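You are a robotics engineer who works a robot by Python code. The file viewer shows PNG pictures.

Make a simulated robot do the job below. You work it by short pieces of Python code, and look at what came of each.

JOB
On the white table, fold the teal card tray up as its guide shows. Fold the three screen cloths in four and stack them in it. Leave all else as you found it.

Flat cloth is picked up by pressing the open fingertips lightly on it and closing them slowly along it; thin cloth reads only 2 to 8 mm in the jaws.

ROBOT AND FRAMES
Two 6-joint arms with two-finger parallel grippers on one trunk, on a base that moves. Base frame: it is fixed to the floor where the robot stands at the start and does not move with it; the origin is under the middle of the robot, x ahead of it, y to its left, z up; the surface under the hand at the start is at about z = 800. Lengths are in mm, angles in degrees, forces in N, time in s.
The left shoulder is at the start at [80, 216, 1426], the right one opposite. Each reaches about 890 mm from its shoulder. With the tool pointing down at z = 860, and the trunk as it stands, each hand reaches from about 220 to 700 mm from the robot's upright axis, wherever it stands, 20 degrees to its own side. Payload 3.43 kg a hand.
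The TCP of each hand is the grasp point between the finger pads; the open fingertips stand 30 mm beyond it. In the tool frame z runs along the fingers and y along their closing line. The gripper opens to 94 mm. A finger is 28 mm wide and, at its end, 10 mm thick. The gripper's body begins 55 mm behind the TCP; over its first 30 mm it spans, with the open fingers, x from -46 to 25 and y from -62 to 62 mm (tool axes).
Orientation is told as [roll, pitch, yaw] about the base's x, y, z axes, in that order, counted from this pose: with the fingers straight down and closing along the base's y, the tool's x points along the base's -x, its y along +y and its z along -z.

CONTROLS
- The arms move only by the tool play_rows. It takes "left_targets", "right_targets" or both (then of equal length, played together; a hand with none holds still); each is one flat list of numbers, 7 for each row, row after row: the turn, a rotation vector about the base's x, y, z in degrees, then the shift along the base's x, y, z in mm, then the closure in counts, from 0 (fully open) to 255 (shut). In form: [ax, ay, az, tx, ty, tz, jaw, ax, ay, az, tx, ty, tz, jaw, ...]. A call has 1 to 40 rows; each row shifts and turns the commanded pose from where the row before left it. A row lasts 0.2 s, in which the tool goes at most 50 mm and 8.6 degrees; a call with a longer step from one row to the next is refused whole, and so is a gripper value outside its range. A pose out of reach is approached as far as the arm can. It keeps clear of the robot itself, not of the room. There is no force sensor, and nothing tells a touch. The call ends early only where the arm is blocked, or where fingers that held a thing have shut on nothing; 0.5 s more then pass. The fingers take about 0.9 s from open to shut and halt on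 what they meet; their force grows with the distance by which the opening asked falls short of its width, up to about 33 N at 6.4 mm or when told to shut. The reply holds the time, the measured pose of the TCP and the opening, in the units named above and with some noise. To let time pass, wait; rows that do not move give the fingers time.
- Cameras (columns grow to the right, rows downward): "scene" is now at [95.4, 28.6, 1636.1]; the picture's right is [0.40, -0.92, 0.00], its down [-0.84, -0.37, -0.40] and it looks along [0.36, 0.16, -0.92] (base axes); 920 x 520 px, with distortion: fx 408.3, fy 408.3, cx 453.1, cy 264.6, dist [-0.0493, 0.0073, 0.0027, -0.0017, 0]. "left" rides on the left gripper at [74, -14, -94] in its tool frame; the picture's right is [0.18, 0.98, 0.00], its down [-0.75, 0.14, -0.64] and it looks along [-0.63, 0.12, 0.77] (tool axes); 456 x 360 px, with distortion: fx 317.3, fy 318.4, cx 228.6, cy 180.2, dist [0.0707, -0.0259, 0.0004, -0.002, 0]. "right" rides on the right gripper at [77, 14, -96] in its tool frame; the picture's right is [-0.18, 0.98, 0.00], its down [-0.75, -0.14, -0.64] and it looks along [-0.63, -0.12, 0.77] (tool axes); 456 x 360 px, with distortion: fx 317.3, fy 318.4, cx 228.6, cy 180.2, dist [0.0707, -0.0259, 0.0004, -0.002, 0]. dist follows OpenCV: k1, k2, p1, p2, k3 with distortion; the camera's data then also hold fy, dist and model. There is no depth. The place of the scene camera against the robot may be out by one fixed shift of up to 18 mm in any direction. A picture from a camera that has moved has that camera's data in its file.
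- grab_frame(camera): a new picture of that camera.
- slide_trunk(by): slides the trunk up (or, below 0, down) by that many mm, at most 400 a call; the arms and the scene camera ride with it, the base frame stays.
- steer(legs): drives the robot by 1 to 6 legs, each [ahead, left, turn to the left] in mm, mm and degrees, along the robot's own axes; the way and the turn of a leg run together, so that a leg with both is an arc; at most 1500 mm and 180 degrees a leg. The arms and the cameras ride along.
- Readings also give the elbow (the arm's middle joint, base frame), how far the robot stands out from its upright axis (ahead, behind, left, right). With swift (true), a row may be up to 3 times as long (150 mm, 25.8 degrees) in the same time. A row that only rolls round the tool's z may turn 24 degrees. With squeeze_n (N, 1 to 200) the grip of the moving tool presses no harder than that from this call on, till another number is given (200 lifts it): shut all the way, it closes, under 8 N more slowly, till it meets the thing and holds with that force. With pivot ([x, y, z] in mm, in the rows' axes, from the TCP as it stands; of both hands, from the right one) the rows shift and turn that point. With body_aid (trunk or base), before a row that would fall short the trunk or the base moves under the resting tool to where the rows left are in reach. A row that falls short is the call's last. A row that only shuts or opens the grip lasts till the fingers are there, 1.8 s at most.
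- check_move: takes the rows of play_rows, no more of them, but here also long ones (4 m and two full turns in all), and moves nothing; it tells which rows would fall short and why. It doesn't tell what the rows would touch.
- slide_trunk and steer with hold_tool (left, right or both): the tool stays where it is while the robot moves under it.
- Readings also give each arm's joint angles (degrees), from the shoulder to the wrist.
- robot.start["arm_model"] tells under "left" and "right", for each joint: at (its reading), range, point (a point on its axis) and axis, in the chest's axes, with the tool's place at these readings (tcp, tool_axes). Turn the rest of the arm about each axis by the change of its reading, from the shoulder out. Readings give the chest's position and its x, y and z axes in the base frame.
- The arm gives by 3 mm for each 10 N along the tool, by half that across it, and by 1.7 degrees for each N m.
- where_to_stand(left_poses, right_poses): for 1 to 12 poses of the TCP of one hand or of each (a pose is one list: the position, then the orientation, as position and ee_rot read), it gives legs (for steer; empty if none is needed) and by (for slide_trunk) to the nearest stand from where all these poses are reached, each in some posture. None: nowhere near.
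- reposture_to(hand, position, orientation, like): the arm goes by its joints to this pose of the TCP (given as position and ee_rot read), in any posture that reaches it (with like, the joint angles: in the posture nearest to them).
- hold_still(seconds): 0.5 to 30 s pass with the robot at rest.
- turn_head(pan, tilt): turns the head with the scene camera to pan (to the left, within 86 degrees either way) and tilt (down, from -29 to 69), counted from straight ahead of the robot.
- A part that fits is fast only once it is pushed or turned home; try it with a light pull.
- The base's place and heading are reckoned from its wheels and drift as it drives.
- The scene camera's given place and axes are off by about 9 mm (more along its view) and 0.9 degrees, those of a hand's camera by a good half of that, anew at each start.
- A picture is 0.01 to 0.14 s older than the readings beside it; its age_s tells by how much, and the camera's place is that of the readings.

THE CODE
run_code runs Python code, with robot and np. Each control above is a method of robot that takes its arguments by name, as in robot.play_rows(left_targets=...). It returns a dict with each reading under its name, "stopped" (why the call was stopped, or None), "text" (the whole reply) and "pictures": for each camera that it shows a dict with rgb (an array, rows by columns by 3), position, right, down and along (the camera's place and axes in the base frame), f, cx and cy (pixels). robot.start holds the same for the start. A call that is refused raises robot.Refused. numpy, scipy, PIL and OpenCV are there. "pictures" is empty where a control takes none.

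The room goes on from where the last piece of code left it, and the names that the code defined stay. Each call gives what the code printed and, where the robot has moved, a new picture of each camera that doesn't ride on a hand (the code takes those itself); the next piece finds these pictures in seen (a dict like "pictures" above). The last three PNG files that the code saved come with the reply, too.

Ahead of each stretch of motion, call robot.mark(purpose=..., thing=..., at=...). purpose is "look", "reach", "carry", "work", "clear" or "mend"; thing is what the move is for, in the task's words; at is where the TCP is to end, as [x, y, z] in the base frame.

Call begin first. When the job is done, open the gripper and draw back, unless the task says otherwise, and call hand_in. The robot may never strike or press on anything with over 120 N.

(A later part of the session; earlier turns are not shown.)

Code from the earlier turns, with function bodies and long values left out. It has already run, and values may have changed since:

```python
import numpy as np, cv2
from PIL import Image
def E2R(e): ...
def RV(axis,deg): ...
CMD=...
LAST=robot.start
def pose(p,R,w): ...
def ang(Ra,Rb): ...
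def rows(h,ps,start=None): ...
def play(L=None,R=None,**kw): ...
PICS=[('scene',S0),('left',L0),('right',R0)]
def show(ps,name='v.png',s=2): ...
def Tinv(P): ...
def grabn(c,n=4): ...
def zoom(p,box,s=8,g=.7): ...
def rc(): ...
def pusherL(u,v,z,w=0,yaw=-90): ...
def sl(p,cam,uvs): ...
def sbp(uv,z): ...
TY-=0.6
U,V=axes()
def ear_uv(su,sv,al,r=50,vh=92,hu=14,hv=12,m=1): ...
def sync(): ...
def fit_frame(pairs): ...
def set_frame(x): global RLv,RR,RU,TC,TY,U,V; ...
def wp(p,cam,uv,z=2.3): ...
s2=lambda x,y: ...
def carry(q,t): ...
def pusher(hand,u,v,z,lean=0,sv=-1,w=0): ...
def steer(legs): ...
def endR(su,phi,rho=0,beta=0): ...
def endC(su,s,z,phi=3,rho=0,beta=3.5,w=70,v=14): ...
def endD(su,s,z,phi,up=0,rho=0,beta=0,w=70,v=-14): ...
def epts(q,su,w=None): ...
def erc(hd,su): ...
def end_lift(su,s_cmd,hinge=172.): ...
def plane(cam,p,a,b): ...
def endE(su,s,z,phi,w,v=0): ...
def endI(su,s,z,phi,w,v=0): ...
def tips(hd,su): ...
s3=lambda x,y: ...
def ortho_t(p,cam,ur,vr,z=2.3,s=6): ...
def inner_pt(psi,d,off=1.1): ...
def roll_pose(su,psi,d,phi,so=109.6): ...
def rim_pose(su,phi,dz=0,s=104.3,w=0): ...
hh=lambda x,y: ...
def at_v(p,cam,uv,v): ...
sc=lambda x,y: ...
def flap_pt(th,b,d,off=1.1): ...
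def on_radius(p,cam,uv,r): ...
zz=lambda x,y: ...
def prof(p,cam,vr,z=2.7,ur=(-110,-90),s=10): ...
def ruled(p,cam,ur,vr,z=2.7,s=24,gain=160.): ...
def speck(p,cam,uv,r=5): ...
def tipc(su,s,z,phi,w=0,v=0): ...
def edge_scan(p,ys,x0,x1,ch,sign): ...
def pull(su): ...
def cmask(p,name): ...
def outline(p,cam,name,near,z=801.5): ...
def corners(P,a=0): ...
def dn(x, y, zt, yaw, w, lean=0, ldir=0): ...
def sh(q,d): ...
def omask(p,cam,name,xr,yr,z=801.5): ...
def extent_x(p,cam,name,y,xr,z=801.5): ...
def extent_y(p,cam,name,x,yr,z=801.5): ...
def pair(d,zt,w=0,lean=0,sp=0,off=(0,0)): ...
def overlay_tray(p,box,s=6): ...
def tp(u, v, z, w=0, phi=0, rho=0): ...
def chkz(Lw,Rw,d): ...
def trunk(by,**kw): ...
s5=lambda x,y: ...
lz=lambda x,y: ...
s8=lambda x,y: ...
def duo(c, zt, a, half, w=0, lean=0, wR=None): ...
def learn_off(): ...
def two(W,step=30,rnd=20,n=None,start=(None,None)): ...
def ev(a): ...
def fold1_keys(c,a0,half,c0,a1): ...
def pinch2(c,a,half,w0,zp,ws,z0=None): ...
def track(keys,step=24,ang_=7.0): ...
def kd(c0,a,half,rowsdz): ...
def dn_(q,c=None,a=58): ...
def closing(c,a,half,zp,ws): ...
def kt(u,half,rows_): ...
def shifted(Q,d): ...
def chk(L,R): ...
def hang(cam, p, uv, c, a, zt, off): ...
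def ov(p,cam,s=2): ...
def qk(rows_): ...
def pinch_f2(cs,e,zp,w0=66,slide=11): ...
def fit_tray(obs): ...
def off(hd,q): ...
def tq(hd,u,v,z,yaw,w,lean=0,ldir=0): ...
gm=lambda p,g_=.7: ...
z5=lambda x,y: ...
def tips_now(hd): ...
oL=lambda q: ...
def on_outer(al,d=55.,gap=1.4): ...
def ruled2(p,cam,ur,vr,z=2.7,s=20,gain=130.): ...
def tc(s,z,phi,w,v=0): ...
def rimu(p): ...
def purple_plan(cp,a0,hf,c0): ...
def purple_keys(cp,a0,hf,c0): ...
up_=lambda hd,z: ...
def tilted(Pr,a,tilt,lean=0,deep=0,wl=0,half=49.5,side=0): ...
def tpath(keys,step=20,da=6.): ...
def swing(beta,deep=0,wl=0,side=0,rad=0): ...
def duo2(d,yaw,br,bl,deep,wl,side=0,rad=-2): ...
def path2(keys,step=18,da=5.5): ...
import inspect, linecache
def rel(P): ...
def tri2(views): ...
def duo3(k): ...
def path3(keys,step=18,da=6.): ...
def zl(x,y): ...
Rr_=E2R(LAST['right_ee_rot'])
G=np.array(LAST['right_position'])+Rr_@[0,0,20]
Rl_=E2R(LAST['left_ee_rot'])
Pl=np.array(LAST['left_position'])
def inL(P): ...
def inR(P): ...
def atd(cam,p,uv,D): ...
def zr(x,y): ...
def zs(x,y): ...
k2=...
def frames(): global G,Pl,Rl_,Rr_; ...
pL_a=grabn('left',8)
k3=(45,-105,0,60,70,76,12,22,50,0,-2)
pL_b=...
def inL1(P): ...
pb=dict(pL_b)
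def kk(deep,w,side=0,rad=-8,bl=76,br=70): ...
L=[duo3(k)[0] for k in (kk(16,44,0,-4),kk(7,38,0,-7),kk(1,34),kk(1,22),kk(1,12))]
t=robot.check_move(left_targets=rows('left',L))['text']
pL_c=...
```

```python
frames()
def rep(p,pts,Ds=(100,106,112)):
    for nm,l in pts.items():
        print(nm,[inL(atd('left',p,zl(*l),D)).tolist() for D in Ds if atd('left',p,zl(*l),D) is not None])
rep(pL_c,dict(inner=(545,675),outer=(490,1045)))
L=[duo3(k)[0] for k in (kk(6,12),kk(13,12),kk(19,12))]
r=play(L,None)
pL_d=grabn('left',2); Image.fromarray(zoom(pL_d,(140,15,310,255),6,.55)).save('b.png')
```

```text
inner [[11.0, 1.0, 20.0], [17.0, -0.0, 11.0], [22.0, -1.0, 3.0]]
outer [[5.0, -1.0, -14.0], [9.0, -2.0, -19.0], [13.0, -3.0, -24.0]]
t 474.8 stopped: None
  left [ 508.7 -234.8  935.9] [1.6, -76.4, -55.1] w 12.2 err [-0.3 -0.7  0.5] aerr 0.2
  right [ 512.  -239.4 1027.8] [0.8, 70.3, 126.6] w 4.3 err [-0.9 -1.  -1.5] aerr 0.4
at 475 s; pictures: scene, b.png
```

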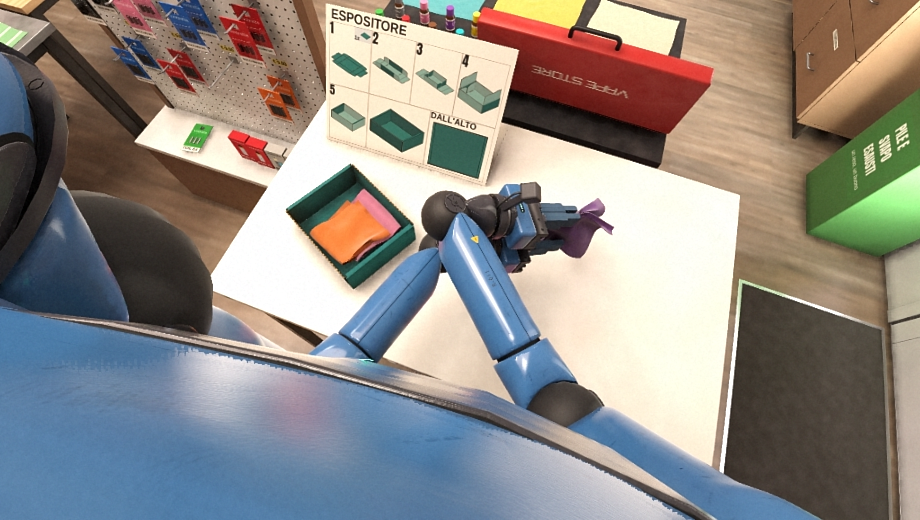

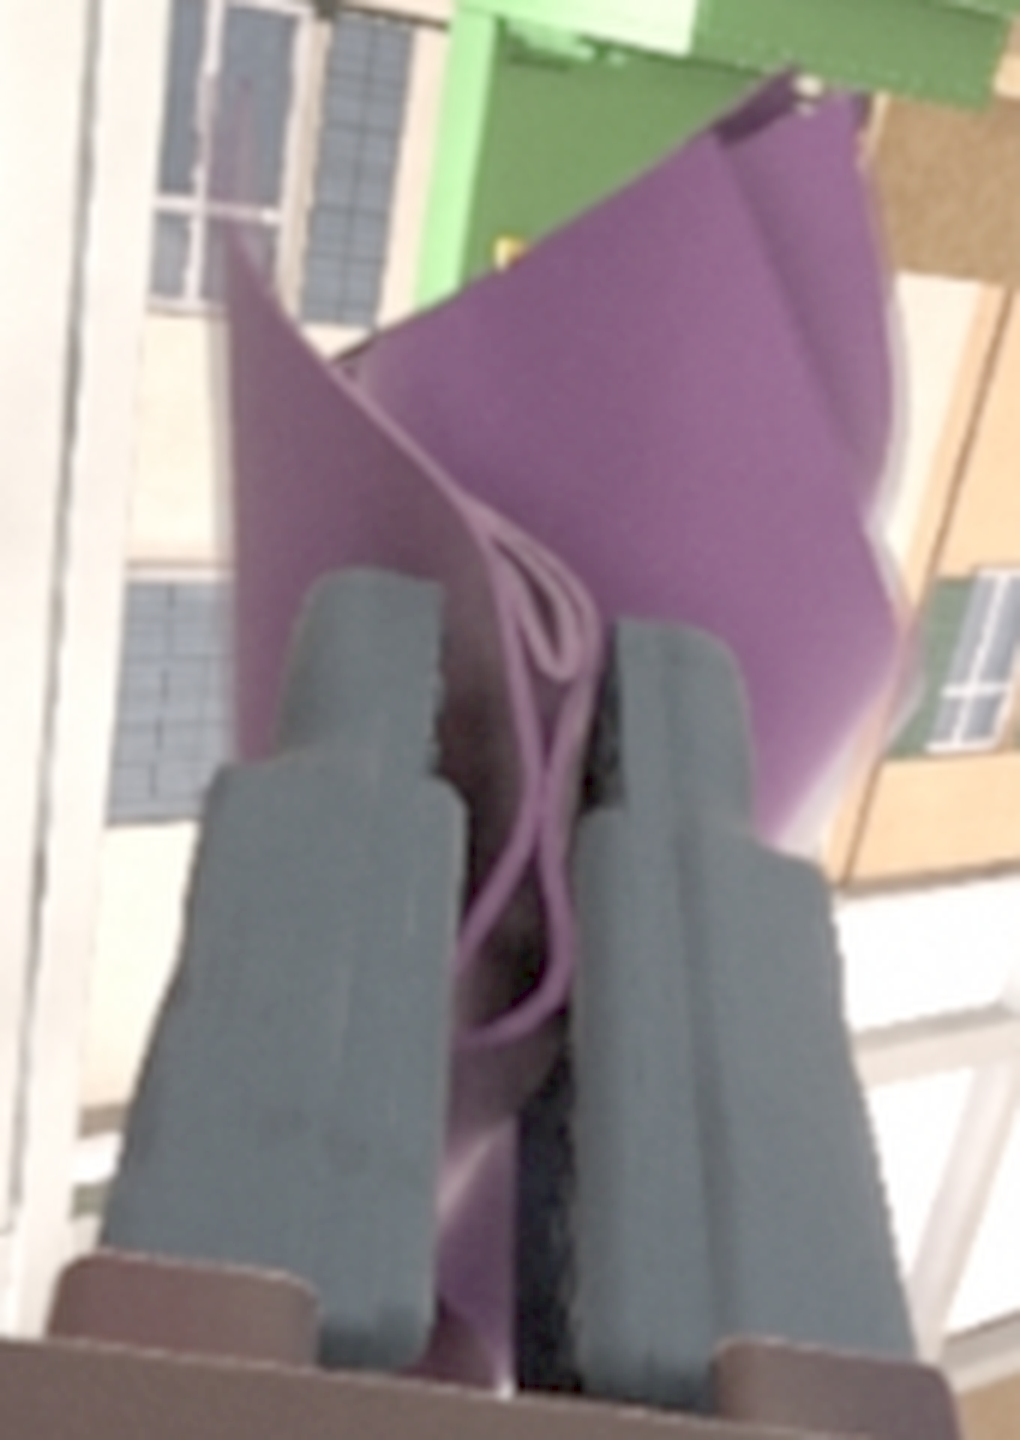

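```python
L=[duo3(k)[0] for k in (kk(19,0),)]
robot.mark(purpose='mend',thing='purple screen cloth',at=[float(x) for x in L[-1]['p']])
r=play(L,None)
pL_e=grabn('left',2); pR=grabn('right',2); pS=grabn('scene',3)
Image.fromarray(zoom(pL_e,(140,15,310,255),6,.55)).save('b.png')
Image.fromarray(np.hstack([zoom(pR,(160,40,300,180),6,.6),zoom(pS,(520,170,640,275),8,.7)])).save('c.png')
```

```text
t 476.3 stopped: None
  left [ 509.3 -234.5  935.8] [1.5, -76.4, -55.1] w 6.8 err [ 0.3 -0.4  0.4] aerr 0.2
  right [ 512.  -239.3 1027.9] [0.8, 70.3, 126.6] w 4.3 err [-0.9 -0.9 -1.4] aerr 0.4
at 478 s; pictures: scene, b.png, c.png
```

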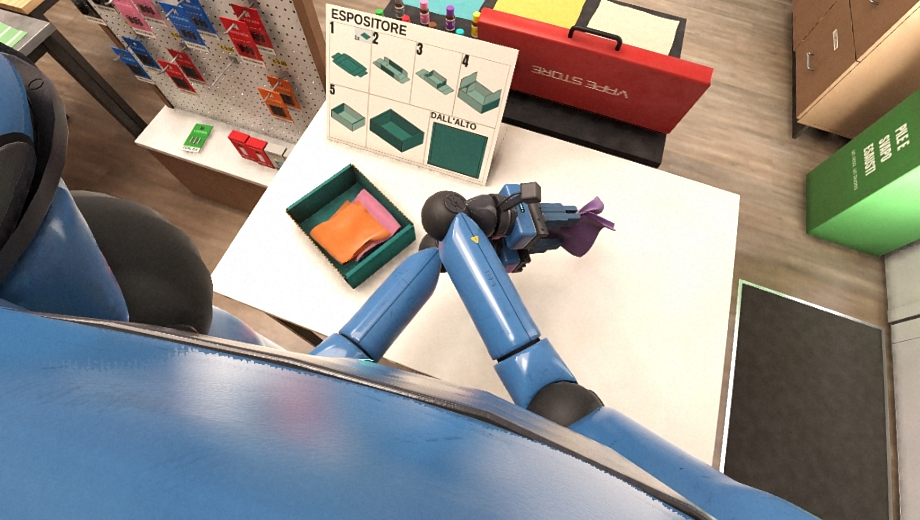

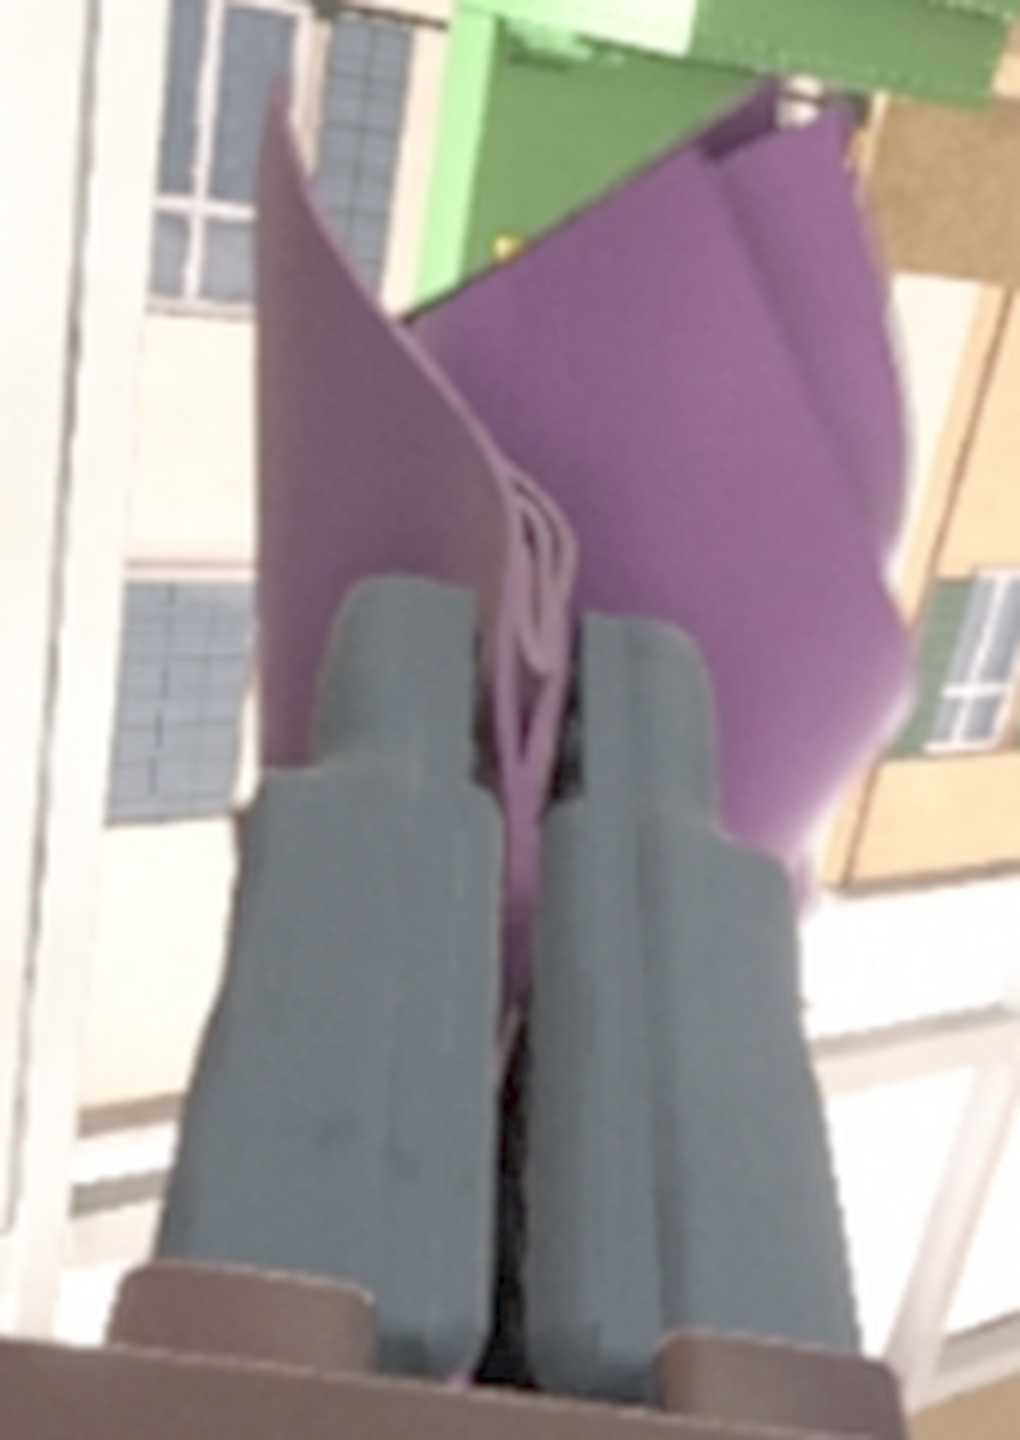

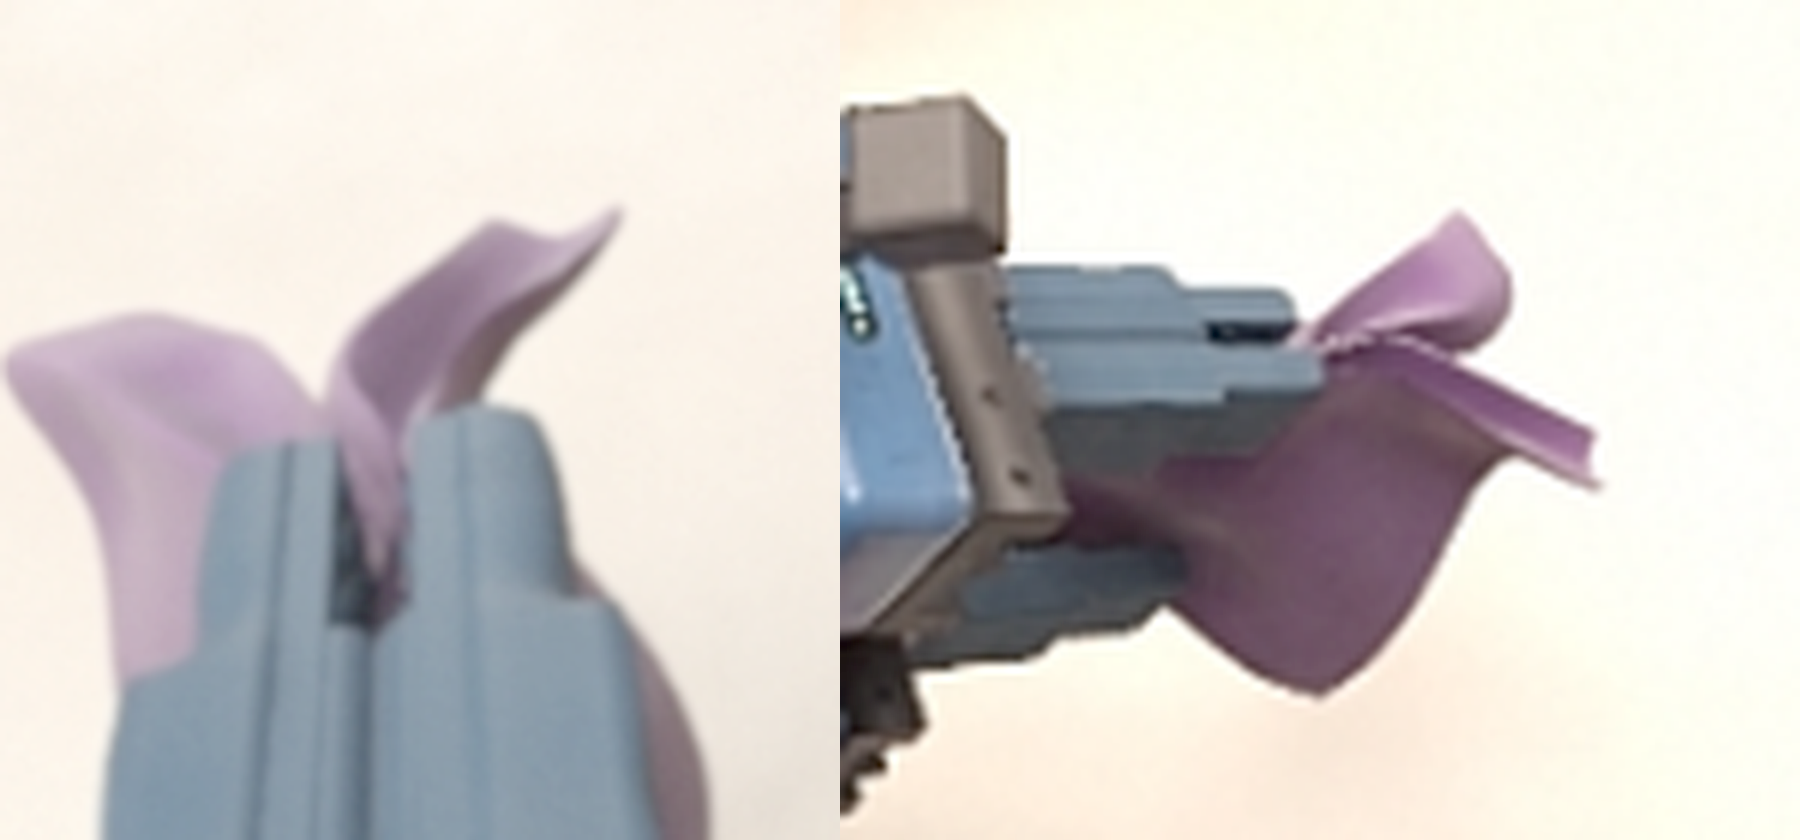

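```python
kA=kk(19,0)
ok=False
for kE in [(0,-10,10,0,-3,3,0,-4,0,0,-8),(0,-30,10,0,-3,3,0,-4,0,0,-8),(0,-30,4,0,-3,3,0,-4,0,0,-8)]:
    keys=[kA,(45,-105,0,60,52,58,12,2,0,0,-8),(28,-78,4,38,12,18,3,-4,0,0,-8),kE]
    L,R=path3(keys,18,6.); t=chk(L,R); print(t,len(L))
    if 'every row' in t: ok=True; break
if ok:
    robot.mark(purpose='carry',thing='purple screen cloth',at=[float(x) for x in L[-1]['p']])
    r=play(L,R); print([k for k in r if 'reach' in k])
    pS=grabn('scene',2); pR=grabn('right',2); pL=grabn('left',2); show([gm(pL),gm(pR)],'h.png',2)
    Image.fromarray(np.hstack([zoom(pL,(140,15,310,200),5,.55),zoom(pR,(150,5,320,190),5,.55)])).save('b.png')
```

```text
every row is in reach 19
t 485.3 stopped: None
  left [ 493.9  -69.7 1025.3] [12.2, -3.0, -113.7] w 6.8 err [-0.2 -0.8  1. ] aerr 0.4
  right [ 458.3 -153.3 1023.8] [-12.1, -3.1, 66.7] w 4.3 err [-1.2 -1.  -1.6] aerr 0.4
[]
at 487 s; pictures: scene, h.png, b.png
```

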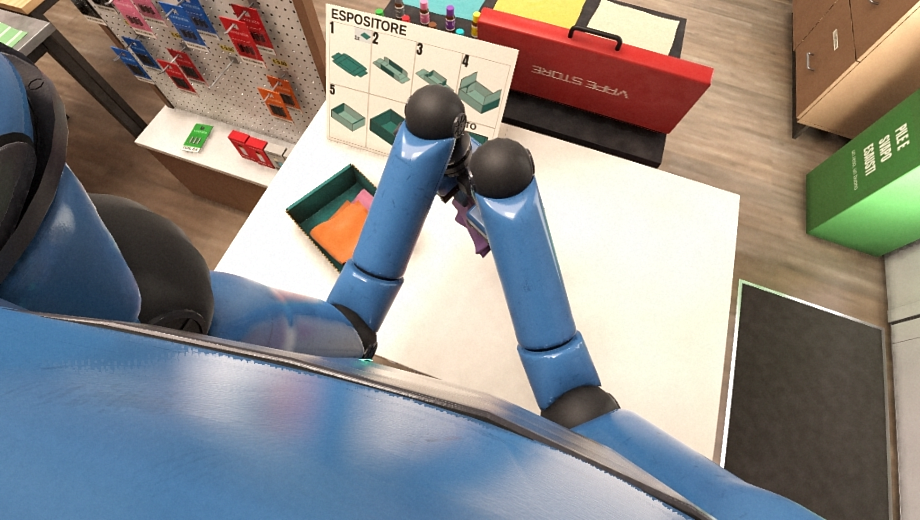

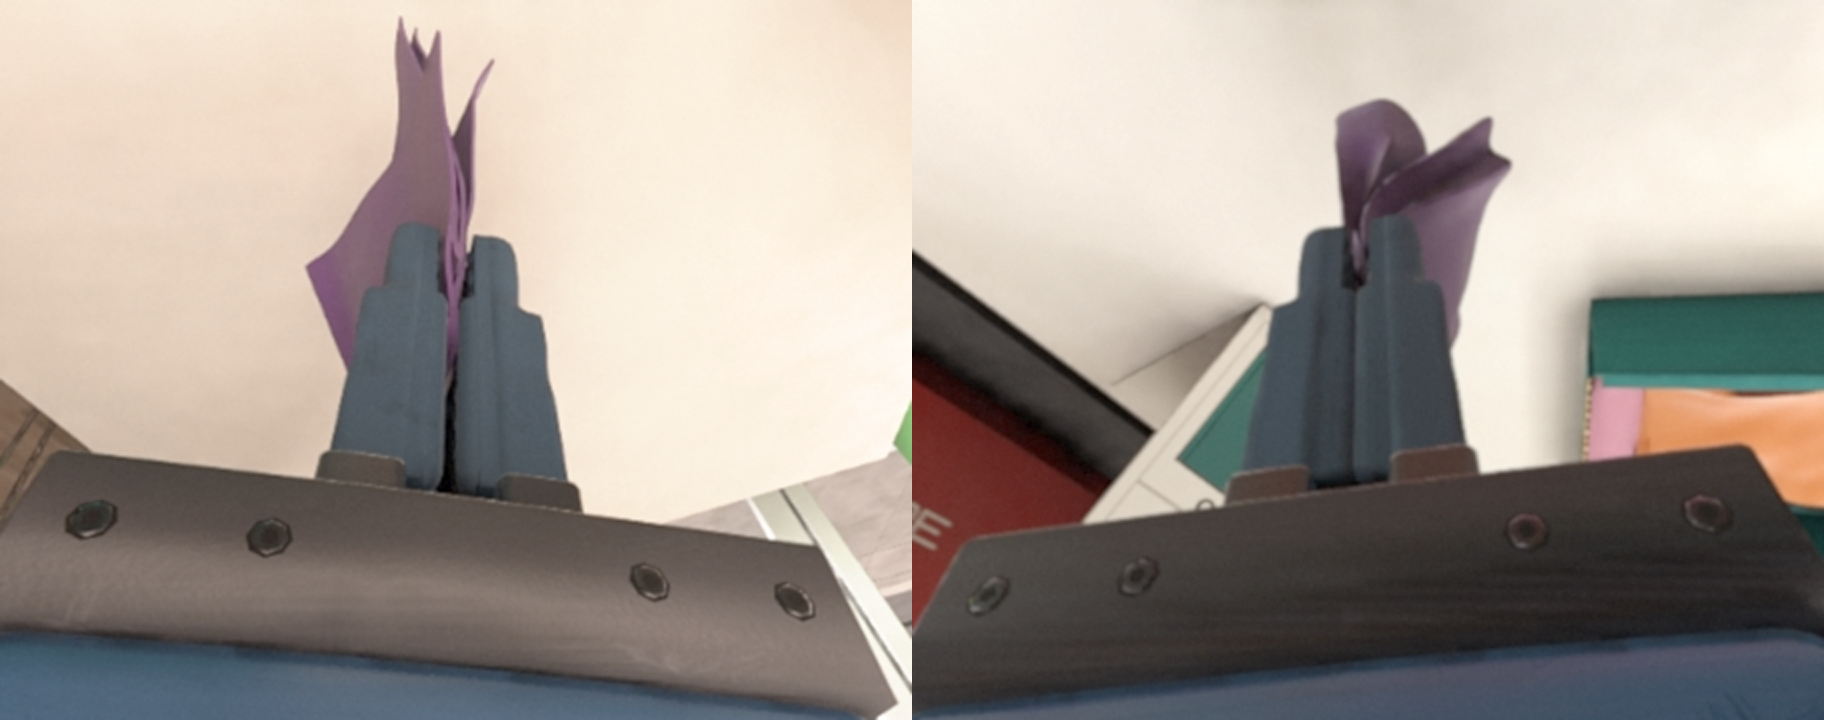

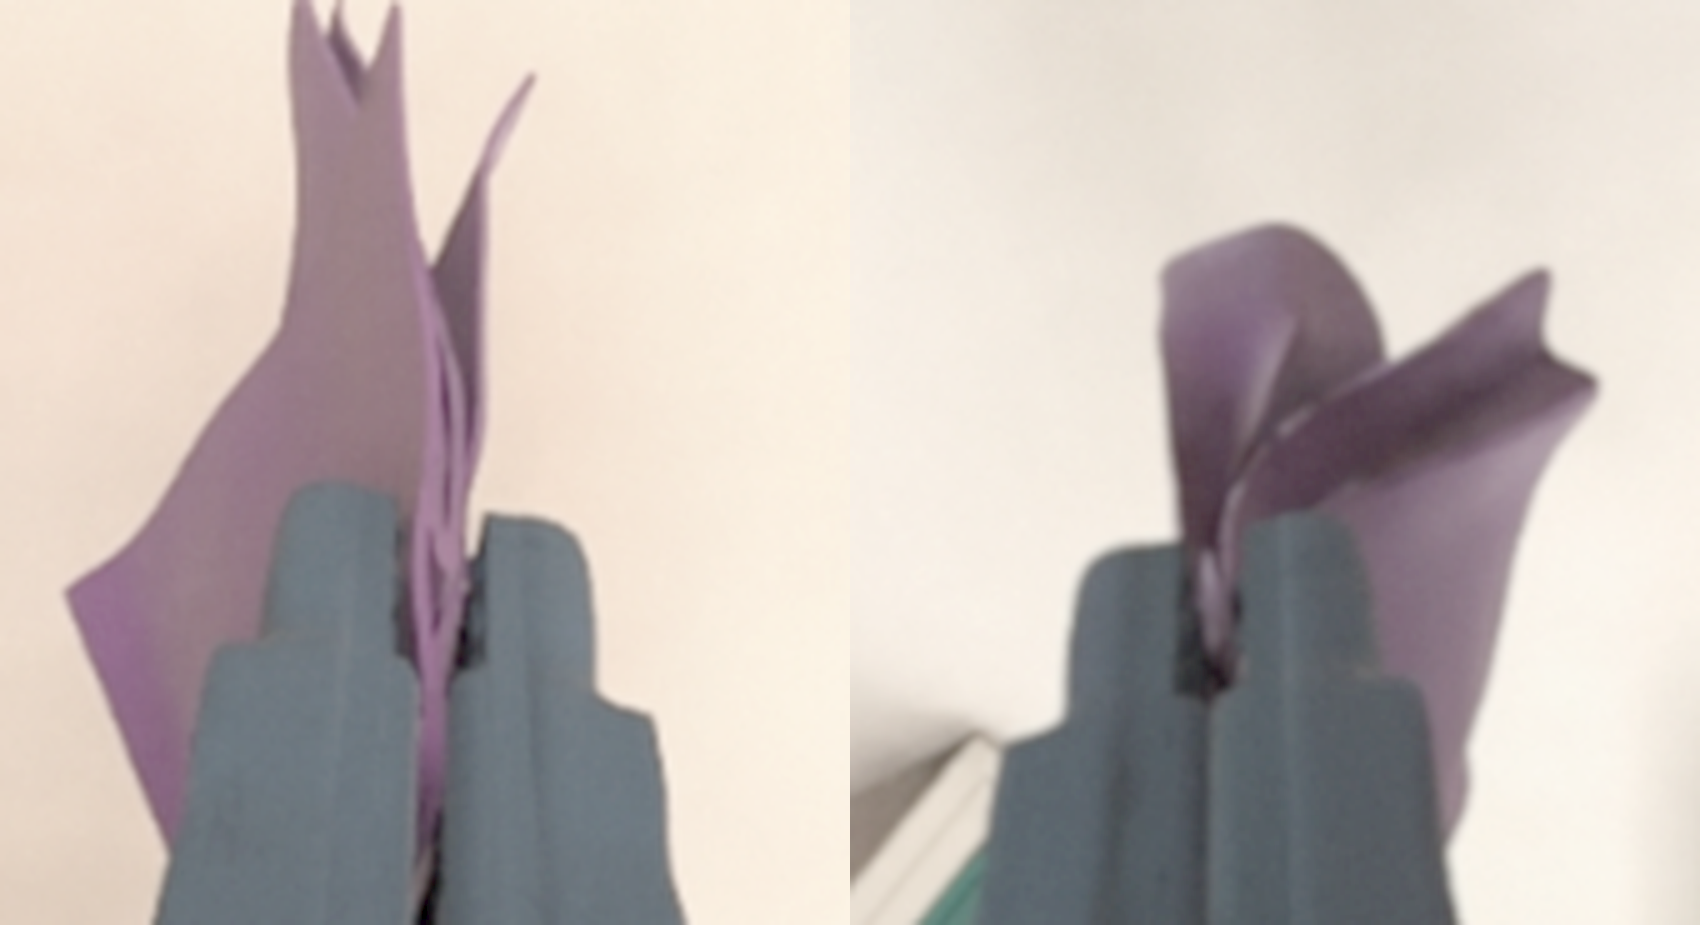

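```python
pL=grabn('left',3); pR=grabn('right',3); pS=grabn('scene',4)
frames()
tipL=Pl+Rl_@[0,0,30]; tipR=np.array(LAST['right_position'])+Rr_@[0,0,30]; M=(tipL+tipR)/2; print(tipL.round(1),tipR.round(1),M.round(1),np.linalg.norm(tipL-tipR))
def relM(P): d=P-M; return np.round([d@U,d@V,d[2]],0)
Image.fromarray(np.hstack([zoom(pL,(140,0,310,185),5,.55),zoom(pR,(150,5,320,190),5,.55)])).save('b.png')
Image.fromarray(zoom(pS,(435,175,515,270),9,.7)).save('c.png')
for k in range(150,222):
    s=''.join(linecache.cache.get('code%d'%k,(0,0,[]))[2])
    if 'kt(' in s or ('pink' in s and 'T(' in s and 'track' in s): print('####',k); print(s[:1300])
```

```text
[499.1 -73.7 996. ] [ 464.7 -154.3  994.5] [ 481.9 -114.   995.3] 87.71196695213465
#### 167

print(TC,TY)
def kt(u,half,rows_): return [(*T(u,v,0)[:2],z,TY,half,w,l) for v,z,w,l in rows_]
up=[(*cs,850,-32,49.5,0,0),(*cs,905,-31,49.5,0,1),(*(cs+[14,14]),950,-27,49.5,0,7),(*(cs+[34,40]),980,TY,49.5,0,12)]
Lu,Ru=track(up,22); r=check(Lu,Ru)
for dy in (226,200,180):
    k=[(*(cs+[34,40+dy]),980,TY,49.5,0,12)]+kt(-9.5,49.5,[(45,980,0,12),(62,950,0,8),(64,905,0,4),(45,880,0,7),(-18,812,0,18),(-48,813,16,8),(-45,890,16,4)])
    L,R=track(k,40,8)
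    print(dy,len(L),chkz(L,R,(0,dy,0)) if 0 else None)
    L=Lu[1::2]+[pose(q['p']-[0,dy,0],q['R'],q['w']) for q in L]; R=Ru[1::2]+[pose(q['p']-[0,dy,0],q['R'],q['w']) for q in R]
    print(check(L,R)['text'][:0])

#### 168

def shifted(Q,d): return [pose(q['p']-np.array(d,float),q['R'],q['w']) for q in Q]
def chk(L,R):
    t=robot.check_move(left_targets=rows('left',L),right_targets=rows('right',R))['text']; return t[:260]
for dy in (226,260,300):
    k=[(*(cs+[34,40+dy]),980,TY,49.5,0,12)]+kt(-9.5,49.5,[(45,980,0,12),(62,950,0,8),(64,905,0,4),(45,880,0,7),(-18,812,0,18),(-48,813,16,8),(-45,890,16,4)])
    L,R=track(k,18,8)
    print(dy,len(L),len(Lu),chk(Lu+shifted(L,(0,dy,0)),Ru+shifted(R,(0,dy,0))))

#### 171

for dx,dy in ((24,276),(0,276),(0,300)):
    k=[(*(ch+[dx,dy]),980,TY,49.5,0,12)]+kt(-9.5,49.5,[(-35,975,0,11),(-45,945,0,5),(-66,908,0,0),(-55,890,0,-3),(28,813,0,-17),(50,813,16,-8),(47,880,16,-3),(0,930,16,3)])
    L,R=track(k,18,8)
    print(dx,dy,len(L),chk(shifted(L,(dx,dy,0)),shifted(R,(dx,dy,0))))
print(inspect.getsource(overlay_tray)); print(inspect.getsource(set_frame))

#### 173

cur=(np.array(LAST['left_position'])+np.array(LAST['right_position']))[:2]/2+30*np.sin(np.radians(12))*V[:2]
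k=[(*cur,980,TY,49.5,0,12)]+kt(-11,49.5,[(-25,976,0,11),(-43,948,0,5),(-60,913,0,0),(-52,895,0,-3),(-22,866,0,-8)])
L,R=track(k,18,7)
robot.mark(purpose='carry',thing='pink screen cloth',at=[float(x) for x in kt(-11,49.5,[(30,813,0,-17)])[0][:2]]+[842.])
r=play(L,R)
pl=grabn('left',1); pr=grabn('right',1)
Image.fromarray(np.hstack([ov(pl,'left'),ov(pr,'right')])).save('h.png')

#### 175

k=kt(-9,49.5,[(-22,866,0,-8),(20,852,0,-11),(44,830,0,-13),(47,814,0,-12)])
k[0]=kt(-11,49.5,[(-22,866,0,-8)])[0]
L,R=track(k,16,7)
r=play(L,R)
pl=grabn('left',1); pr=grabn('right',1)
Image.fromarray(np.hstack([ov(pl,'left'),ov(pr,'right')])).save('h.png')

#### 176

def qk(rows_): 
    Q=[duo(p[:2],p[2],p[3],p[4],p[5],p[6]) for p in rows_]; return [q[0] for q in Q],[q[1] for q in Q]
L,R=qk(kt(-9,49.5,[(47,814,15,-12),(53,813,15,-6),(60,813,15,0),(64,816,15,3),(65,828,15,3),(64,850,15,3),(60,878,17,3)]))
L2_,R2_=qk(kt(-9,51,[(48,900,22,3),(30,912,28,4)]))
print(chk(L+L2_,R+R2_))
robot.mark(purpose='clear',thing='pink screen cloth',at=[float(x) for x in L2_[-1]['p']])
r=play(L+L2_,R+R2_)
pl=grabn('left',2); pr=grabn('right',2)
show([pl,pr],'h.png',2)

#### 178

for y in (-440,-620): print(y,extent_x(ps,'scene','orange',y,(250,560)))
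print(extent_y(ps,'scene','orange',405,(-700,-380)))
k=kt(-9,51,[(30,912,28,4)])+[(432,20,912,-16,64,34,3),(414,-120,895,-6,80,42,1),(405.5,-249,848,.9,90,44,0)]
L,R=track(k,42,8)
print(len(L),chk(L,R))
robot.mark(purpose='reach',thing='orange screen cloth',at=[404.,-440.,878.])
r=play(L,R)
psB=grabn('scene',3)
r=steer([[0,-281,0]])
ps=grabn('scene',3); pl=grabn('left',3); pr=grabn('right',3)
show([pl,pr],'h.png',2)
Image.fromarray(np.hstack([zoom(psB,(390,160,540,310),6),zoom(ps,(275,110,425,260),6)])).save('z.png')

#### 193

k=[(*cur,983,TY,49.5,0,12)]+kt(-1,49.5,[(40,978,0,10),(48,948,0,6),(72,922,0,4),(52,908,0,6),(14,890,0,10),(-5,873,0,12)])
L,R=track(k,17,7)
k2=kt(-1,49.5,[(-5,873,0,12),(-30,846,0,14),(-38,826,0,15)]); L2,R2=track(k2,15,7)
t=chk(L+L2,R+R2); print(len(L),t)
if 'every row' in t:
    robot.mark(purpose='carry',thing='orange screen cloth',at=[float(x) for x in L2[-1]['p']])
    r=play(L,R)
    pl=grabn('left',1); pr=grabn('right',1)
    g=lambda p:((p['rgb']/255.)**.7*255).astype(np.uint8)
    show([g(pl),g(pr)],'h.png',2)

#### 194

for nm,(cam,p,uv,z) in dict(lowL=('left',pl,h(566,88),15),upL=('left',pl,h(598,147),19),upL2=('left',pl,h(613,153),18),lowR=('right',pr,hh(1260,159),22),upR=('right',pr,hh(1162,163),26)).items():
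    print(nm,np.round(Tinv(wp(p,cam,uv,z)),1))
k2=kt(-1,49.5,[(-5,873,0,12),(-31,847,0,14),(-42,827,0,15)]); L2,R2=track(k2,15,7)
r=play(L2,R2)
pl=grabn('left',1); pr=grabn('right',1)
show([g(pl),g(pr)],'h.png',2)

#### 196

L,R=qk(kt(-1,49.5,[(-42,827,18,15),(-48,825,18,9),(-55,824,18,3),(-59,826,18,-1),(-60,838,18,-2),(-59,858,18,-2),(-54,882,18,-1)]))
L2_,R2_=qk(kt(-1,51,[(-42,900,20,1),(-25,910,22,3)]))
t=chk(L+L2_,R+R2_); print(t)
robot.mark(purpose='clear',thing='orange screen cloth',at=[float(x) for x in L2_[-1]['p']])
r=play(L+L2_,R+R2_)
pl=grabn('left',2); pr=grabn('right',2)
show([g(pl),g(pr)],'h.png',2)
at 487 s; pictures: b.png, c.png
```

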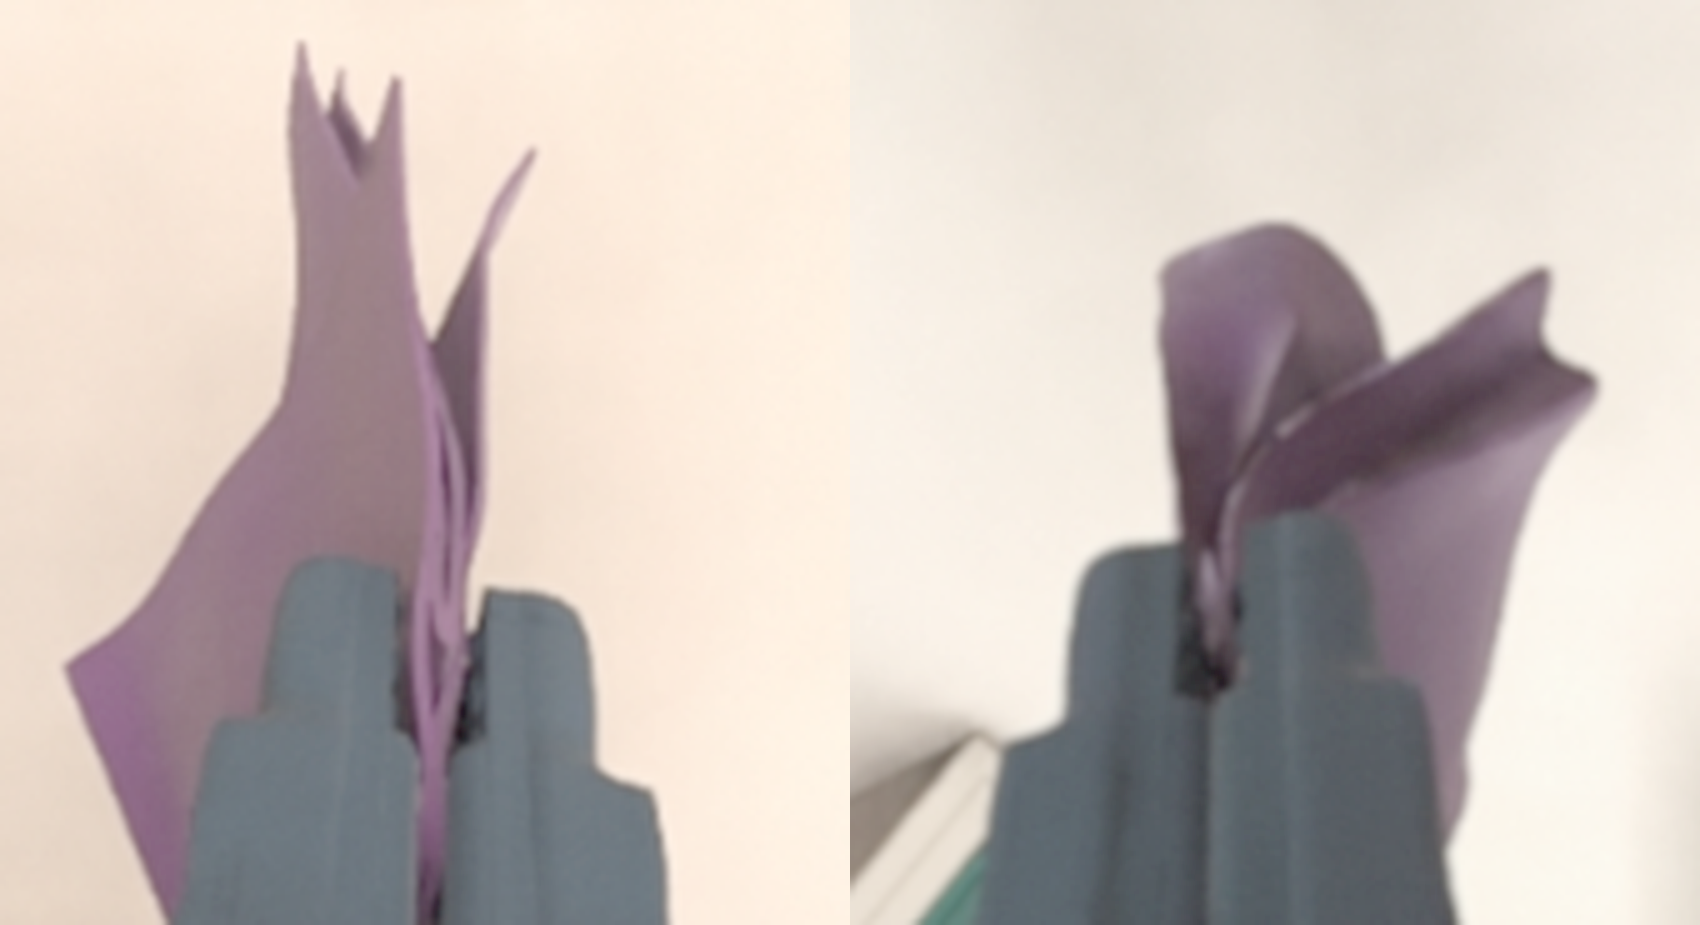

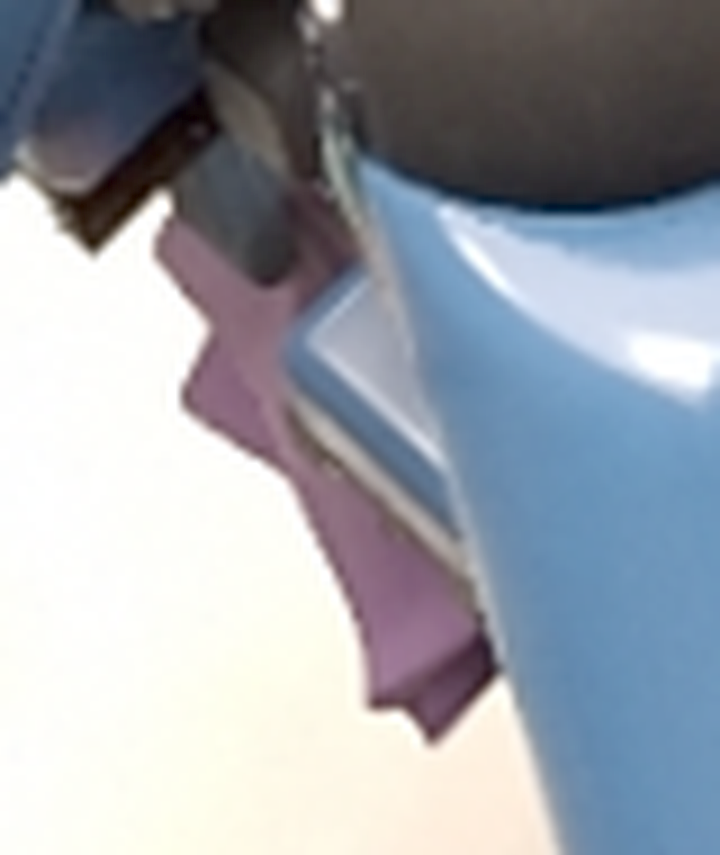

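```python
zl5=lambda x,y:(140+x/5-.5,y/5-.5); zr5=lambda x,y:(150+(x-850)/5-.5,5+y/5-.5); zs9=lambda x,y:(435+x/9-.5,175+y/9-.5)
for nm,v in dict(nearO=[('left',pL,zl5(397,78)),('scene',pS,zs9(158,245))],nearI=[('left',pL,zl5(301,42)),('scene',pS,zs9(183,400))],
   n2=[('left',pL,zl5(67,665)),('right',pR,zr5(1597,382)),('scene',pS,zs9(372,705))],n1=[('right',pR,zr5(1545,270)),('scene',pS,zs9(433,742))]).items():
    P,e=tri2(v); print(nm,relM(P),round(e,1))
for nm,uv in dict(nearO=(397,78),nearI=(301,42),farI=(340,70),farO=(535,150)).items():
    print(nm,[relM(wp(pL,'left',zl5(*uv),M[2]-800-d)).tolist() for d in (80,95,110,125)])
for nm,uv in dict(f1=(1165,268),f2=(1275,222),f3=(1385,350)).items():
    print(nm,[relM(wp(pR,'right',zr5(*uv),M[2]-800-d)).tolist() for d in (80,95,110)])
```

```text
nearO [ 80.   1. -56.] 0.5
nearI [  68.   -1. -105.] 0.2
n2 [-22. -28. -89.] 1.3
n1 [ -33.  -20. -102.] 0.9
nearO [[73.0, 7.0, -80.0], [68.0, 10.0, -95.0], [64.0, 14.0, -110.0], [59.0, 17.0, -125.0]]
nearI [[75.0, -5.0, -80.0], [71.0, -3.0, -95.0], [66.0, -0.0, -110.0], [62.0, 2.0, -125.0]]
farI [[73.0, -0.0, -80.0], [68.0, 3.0, -95.0], [64.0, 5.0, -110.0], [59.0, 8.0, -125.0]]
farO [[67.0, 26.0, -80.0], [62.0, 31.0, -95.0], [57.0, 35.0, -110.0], [53.0, 40.0, -125.0]]
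f1 [[-49.0, 27.0, -80.0], [-43.0, 32.0, -95.0], [-37.0, 37.0, -110.0]]
f2 [[-54.0, 11.0, -80.0], [-48.0, 15.0, -95.0], [-42.0, 19.0, -110.0]]
f3 [[-35.0, -1.0, -80.0], [-28.0, 2.0, -95.0], [-20.0, 5.0, -110.0]]
at 487 s; pictures: none, as the robot has not moved
```

```python
learn_off()
SPL=3.
def duo(c,zt,a,half,w=0,lean=0,wR=None):
    t=np.radians(a); n=np.array([-np.sin(t),np.cos(t)]); c=np.array(c,float); out=[]
    for hd,sg,w_ in (('left',1,w),('right',-1,w if wR is None else wR)):
        tip=np.r_[c+sg*half*n,zt+(.75*sg if SPL else 0)]
        q=dn(*tip,a-90*sg,w_,lean,180+a); R_=RV(np.r_[ev(a),0],-SPL*sg)@q['R']
        out.append(off(hd,pose(tip-30*R_[:,2],R_,w_)))
    return out
q=duo(M[:2],M[2],TY,43.85,0,12)
for hd,x in zip(('left','right'),q): print((x['p']-CMD[hd]['p']).round(1),round(ang(x['R'],CMD[hd]['R']),2))
d=np.array([-77,206,0.])
for hT in (0,40):
  for ks in ([(-72,985,0,12),(-84,962,0,8),(-62,938,0,2),(-20,905,0,-6),(15,868,0,-10),(36,842,0,-12),(40,832,0,-12)],):
    k=[(*(M[:2]+d[:2]),M[2],TY,43.85,0,12)]+kt(-12,43.85,ks)
    L,R=track(k,18,7); dd=d+[0,0,hT]
    print(hT,len(L),chk(shifted(L,dd),shifted(R,dd)))
print(Tinv(M+d).round())
```

```text
[ 0.4 -0.2  0. ] 0.22
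[-0.3  0.2  0. ] 0.32
0 19 left hand would fall short: row 3 (row 3: joint 5 at its end (1 is at the shoulder); short by 17.0 mm and 0.0 degrees; another posture of the arm reaches the last pose; with body_aid the robot looks for a place from which the rows are in reach)
40 19 right hand would fall short: row 19 (row 19: the arm is stretched; short by 6.0 mm and 0.0 degrees; the last pose is in reach with the trunk moved by -100.0 mm; with body_aid the robot looks for a place from which the rows are in reach)
[-76.   0. 195.]
at 487 s; pictures: scene
```

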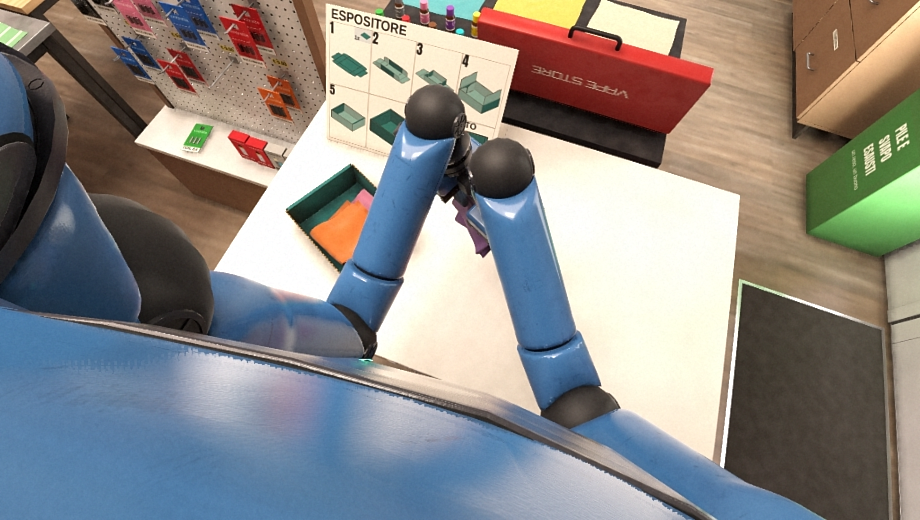

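```python
ks=[(-100,978,0,12),(-116,957,0,10),(-95,941,0,7),(-50,930,0,1),(-10,905,0,-5),(22,868,0,-9),(38,843,0,-11),(41,832,0,-11)]
for d,hT in (((-77,206),15),((-100,230),0),((-110,250),0),((-120,270),0),((-120,270),-20),((-100,260),15),((-140,300),-20)):
    d=np.r_[d,0.]
    k=[(*(M[:2]+d[:2]),M[2]+min(hT,0),TY,43.85,0,12)]+kt(-12,43.85,ks)
    L,R=track(k,18,7); dd=d+[0,0,hT]
    print(d,hT,Tinv(M+d).round(),len(L),chk(shifted(L,dd),shifted(R,dd)))
p0=robot.start['pictures']['scene']; show([gm(p0)],'s0.png',1)
print(len(PICS),sorted({(tuple(np.round(p['position'][:2],-1)),tuple(np.round(p['along'],1))) for c,p in PICS if c=='scene'}))
```

```text
[-77. 206.   0.] 15 [-76.   0. 195.] 22 right hand would fall short: row 7, 8, 9 (row 7: the arm would meet the robot's body; short by 8.0 mm and 0.0 degrees; another posture of the arm reaches the last pose; with body_aid the robot looks for a place from which the rows are in reach)
[-100.  230.    0.] 0 [-63. -30. 195.] 20 every row is in reach
[-110.  250.    0.] 0 [-49. -47. 195.] 19 every row is in reach
[-120.  270.    0.] 0 [-35. -65. 195.] 17 every row is in reach
[-120.  270.    0.] -20 [-35. -65. 195.] 17 left hand would fall short: row 2 (row 2: joint 5 at its end (1 is at the shoulder); short by 18.0 mm and 0.0 degrees; no clear posture reaches the last pose from here; it does with the base 71.0 mm ahead and -71.0 to the left; it does with the tool turned by 
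[-100.  260.    0.] 15 [-36. -42. 195.] 18 every row is in reach
[-140.  300.    0.] -20 [-15. -95. 195.] 15 every row is in reach
403 [((np.float64(30.0), np.float64(30.0)), (np.float64(0.4), np.float64(0.2), np.float64(-0.9))), ((np.float64(40.0), np.float64(-280.0)), (np.float64(0.4), np.float64(0.2), np.float64(-0.9))), ((np.float64(40.0), np.float64(-270.0)), (np.float64(0.4), np.float64(0.2), np.float64(-0.9))), ((np.float64(40.0), np.float64(-0.0)), (np.float64(0.4), np.float64(0.2), np.float64(-0.9))), ((np.float64(40.0), np.float64(10.0)), (np.float64(0.4), np.float64(0.2), np.float64(-0.9))), ((np.float64(40.0), np.float64(30.0)), (np.float64(0.4), np.float64(0.2), np.float64(-0.9))), ((np.float64(90.0), np.float64(30.0)), (np.float64(0.4), np.float64(0.2), np.float64(-0.9))), ((np.float64(100.0), np.float64(30.0)), (np.float64(0.4), np.float64(0.2), np.float64(-0.9))), ((np.float64(120.0), np.float64(-200.0)), (np.float64(0.4), np.float64(0.2), np.float64(-0.9)))]
at 487 s; pictures: scene, s0.png
```

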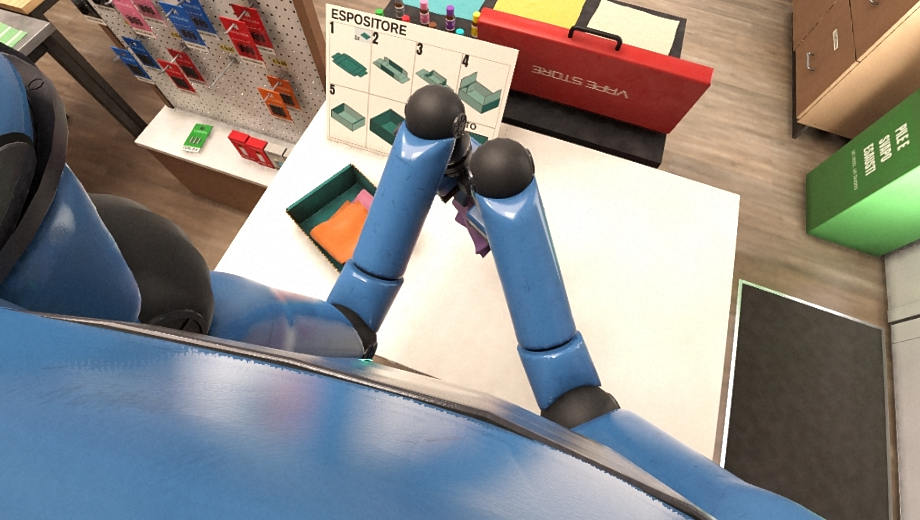

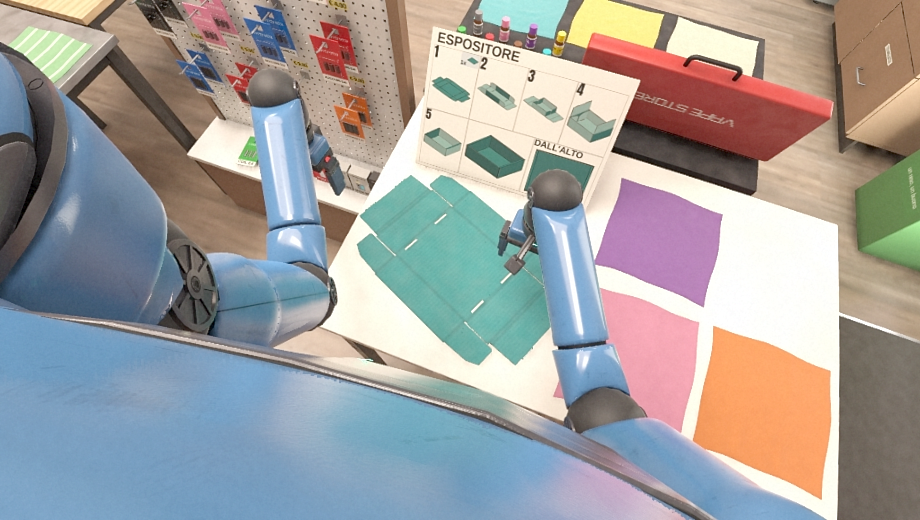

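```python
robot.mark(purpose='carry',thing='purple screen cloth',at=[float(x) for x in np.array(LAST['left_position'])+[-104,236,0]])
r=steer([[-106,234,0]])
pS=grabn('scene',3); pR=grabn('right',3); pL=grabn('left',3)
Image.fromarray(np.hstack([ov(pL,'left'),ov(pR,'right')])).save('h.png')
Image.fromarray(ov(pS,'scene',3)[450:1050,1050:1750]).save('s.png')
```

```text
t 489.8 stopped: None
  left [ 390.   175.5 1024.6] [12.2, -3.1, -113.7] w 6.8 err [-0.2 -0.8  1. ] aerr 0.4
  right [ 354.3   91.6 1023.7] [-12.2, -3.0, 66.8] w 4.3 err [-1.2 -1.  -1.6] aerr 0.4
[-78.7, 14.0, -0.8]
at 490 s; pictures: scene, h.png, s.png
```

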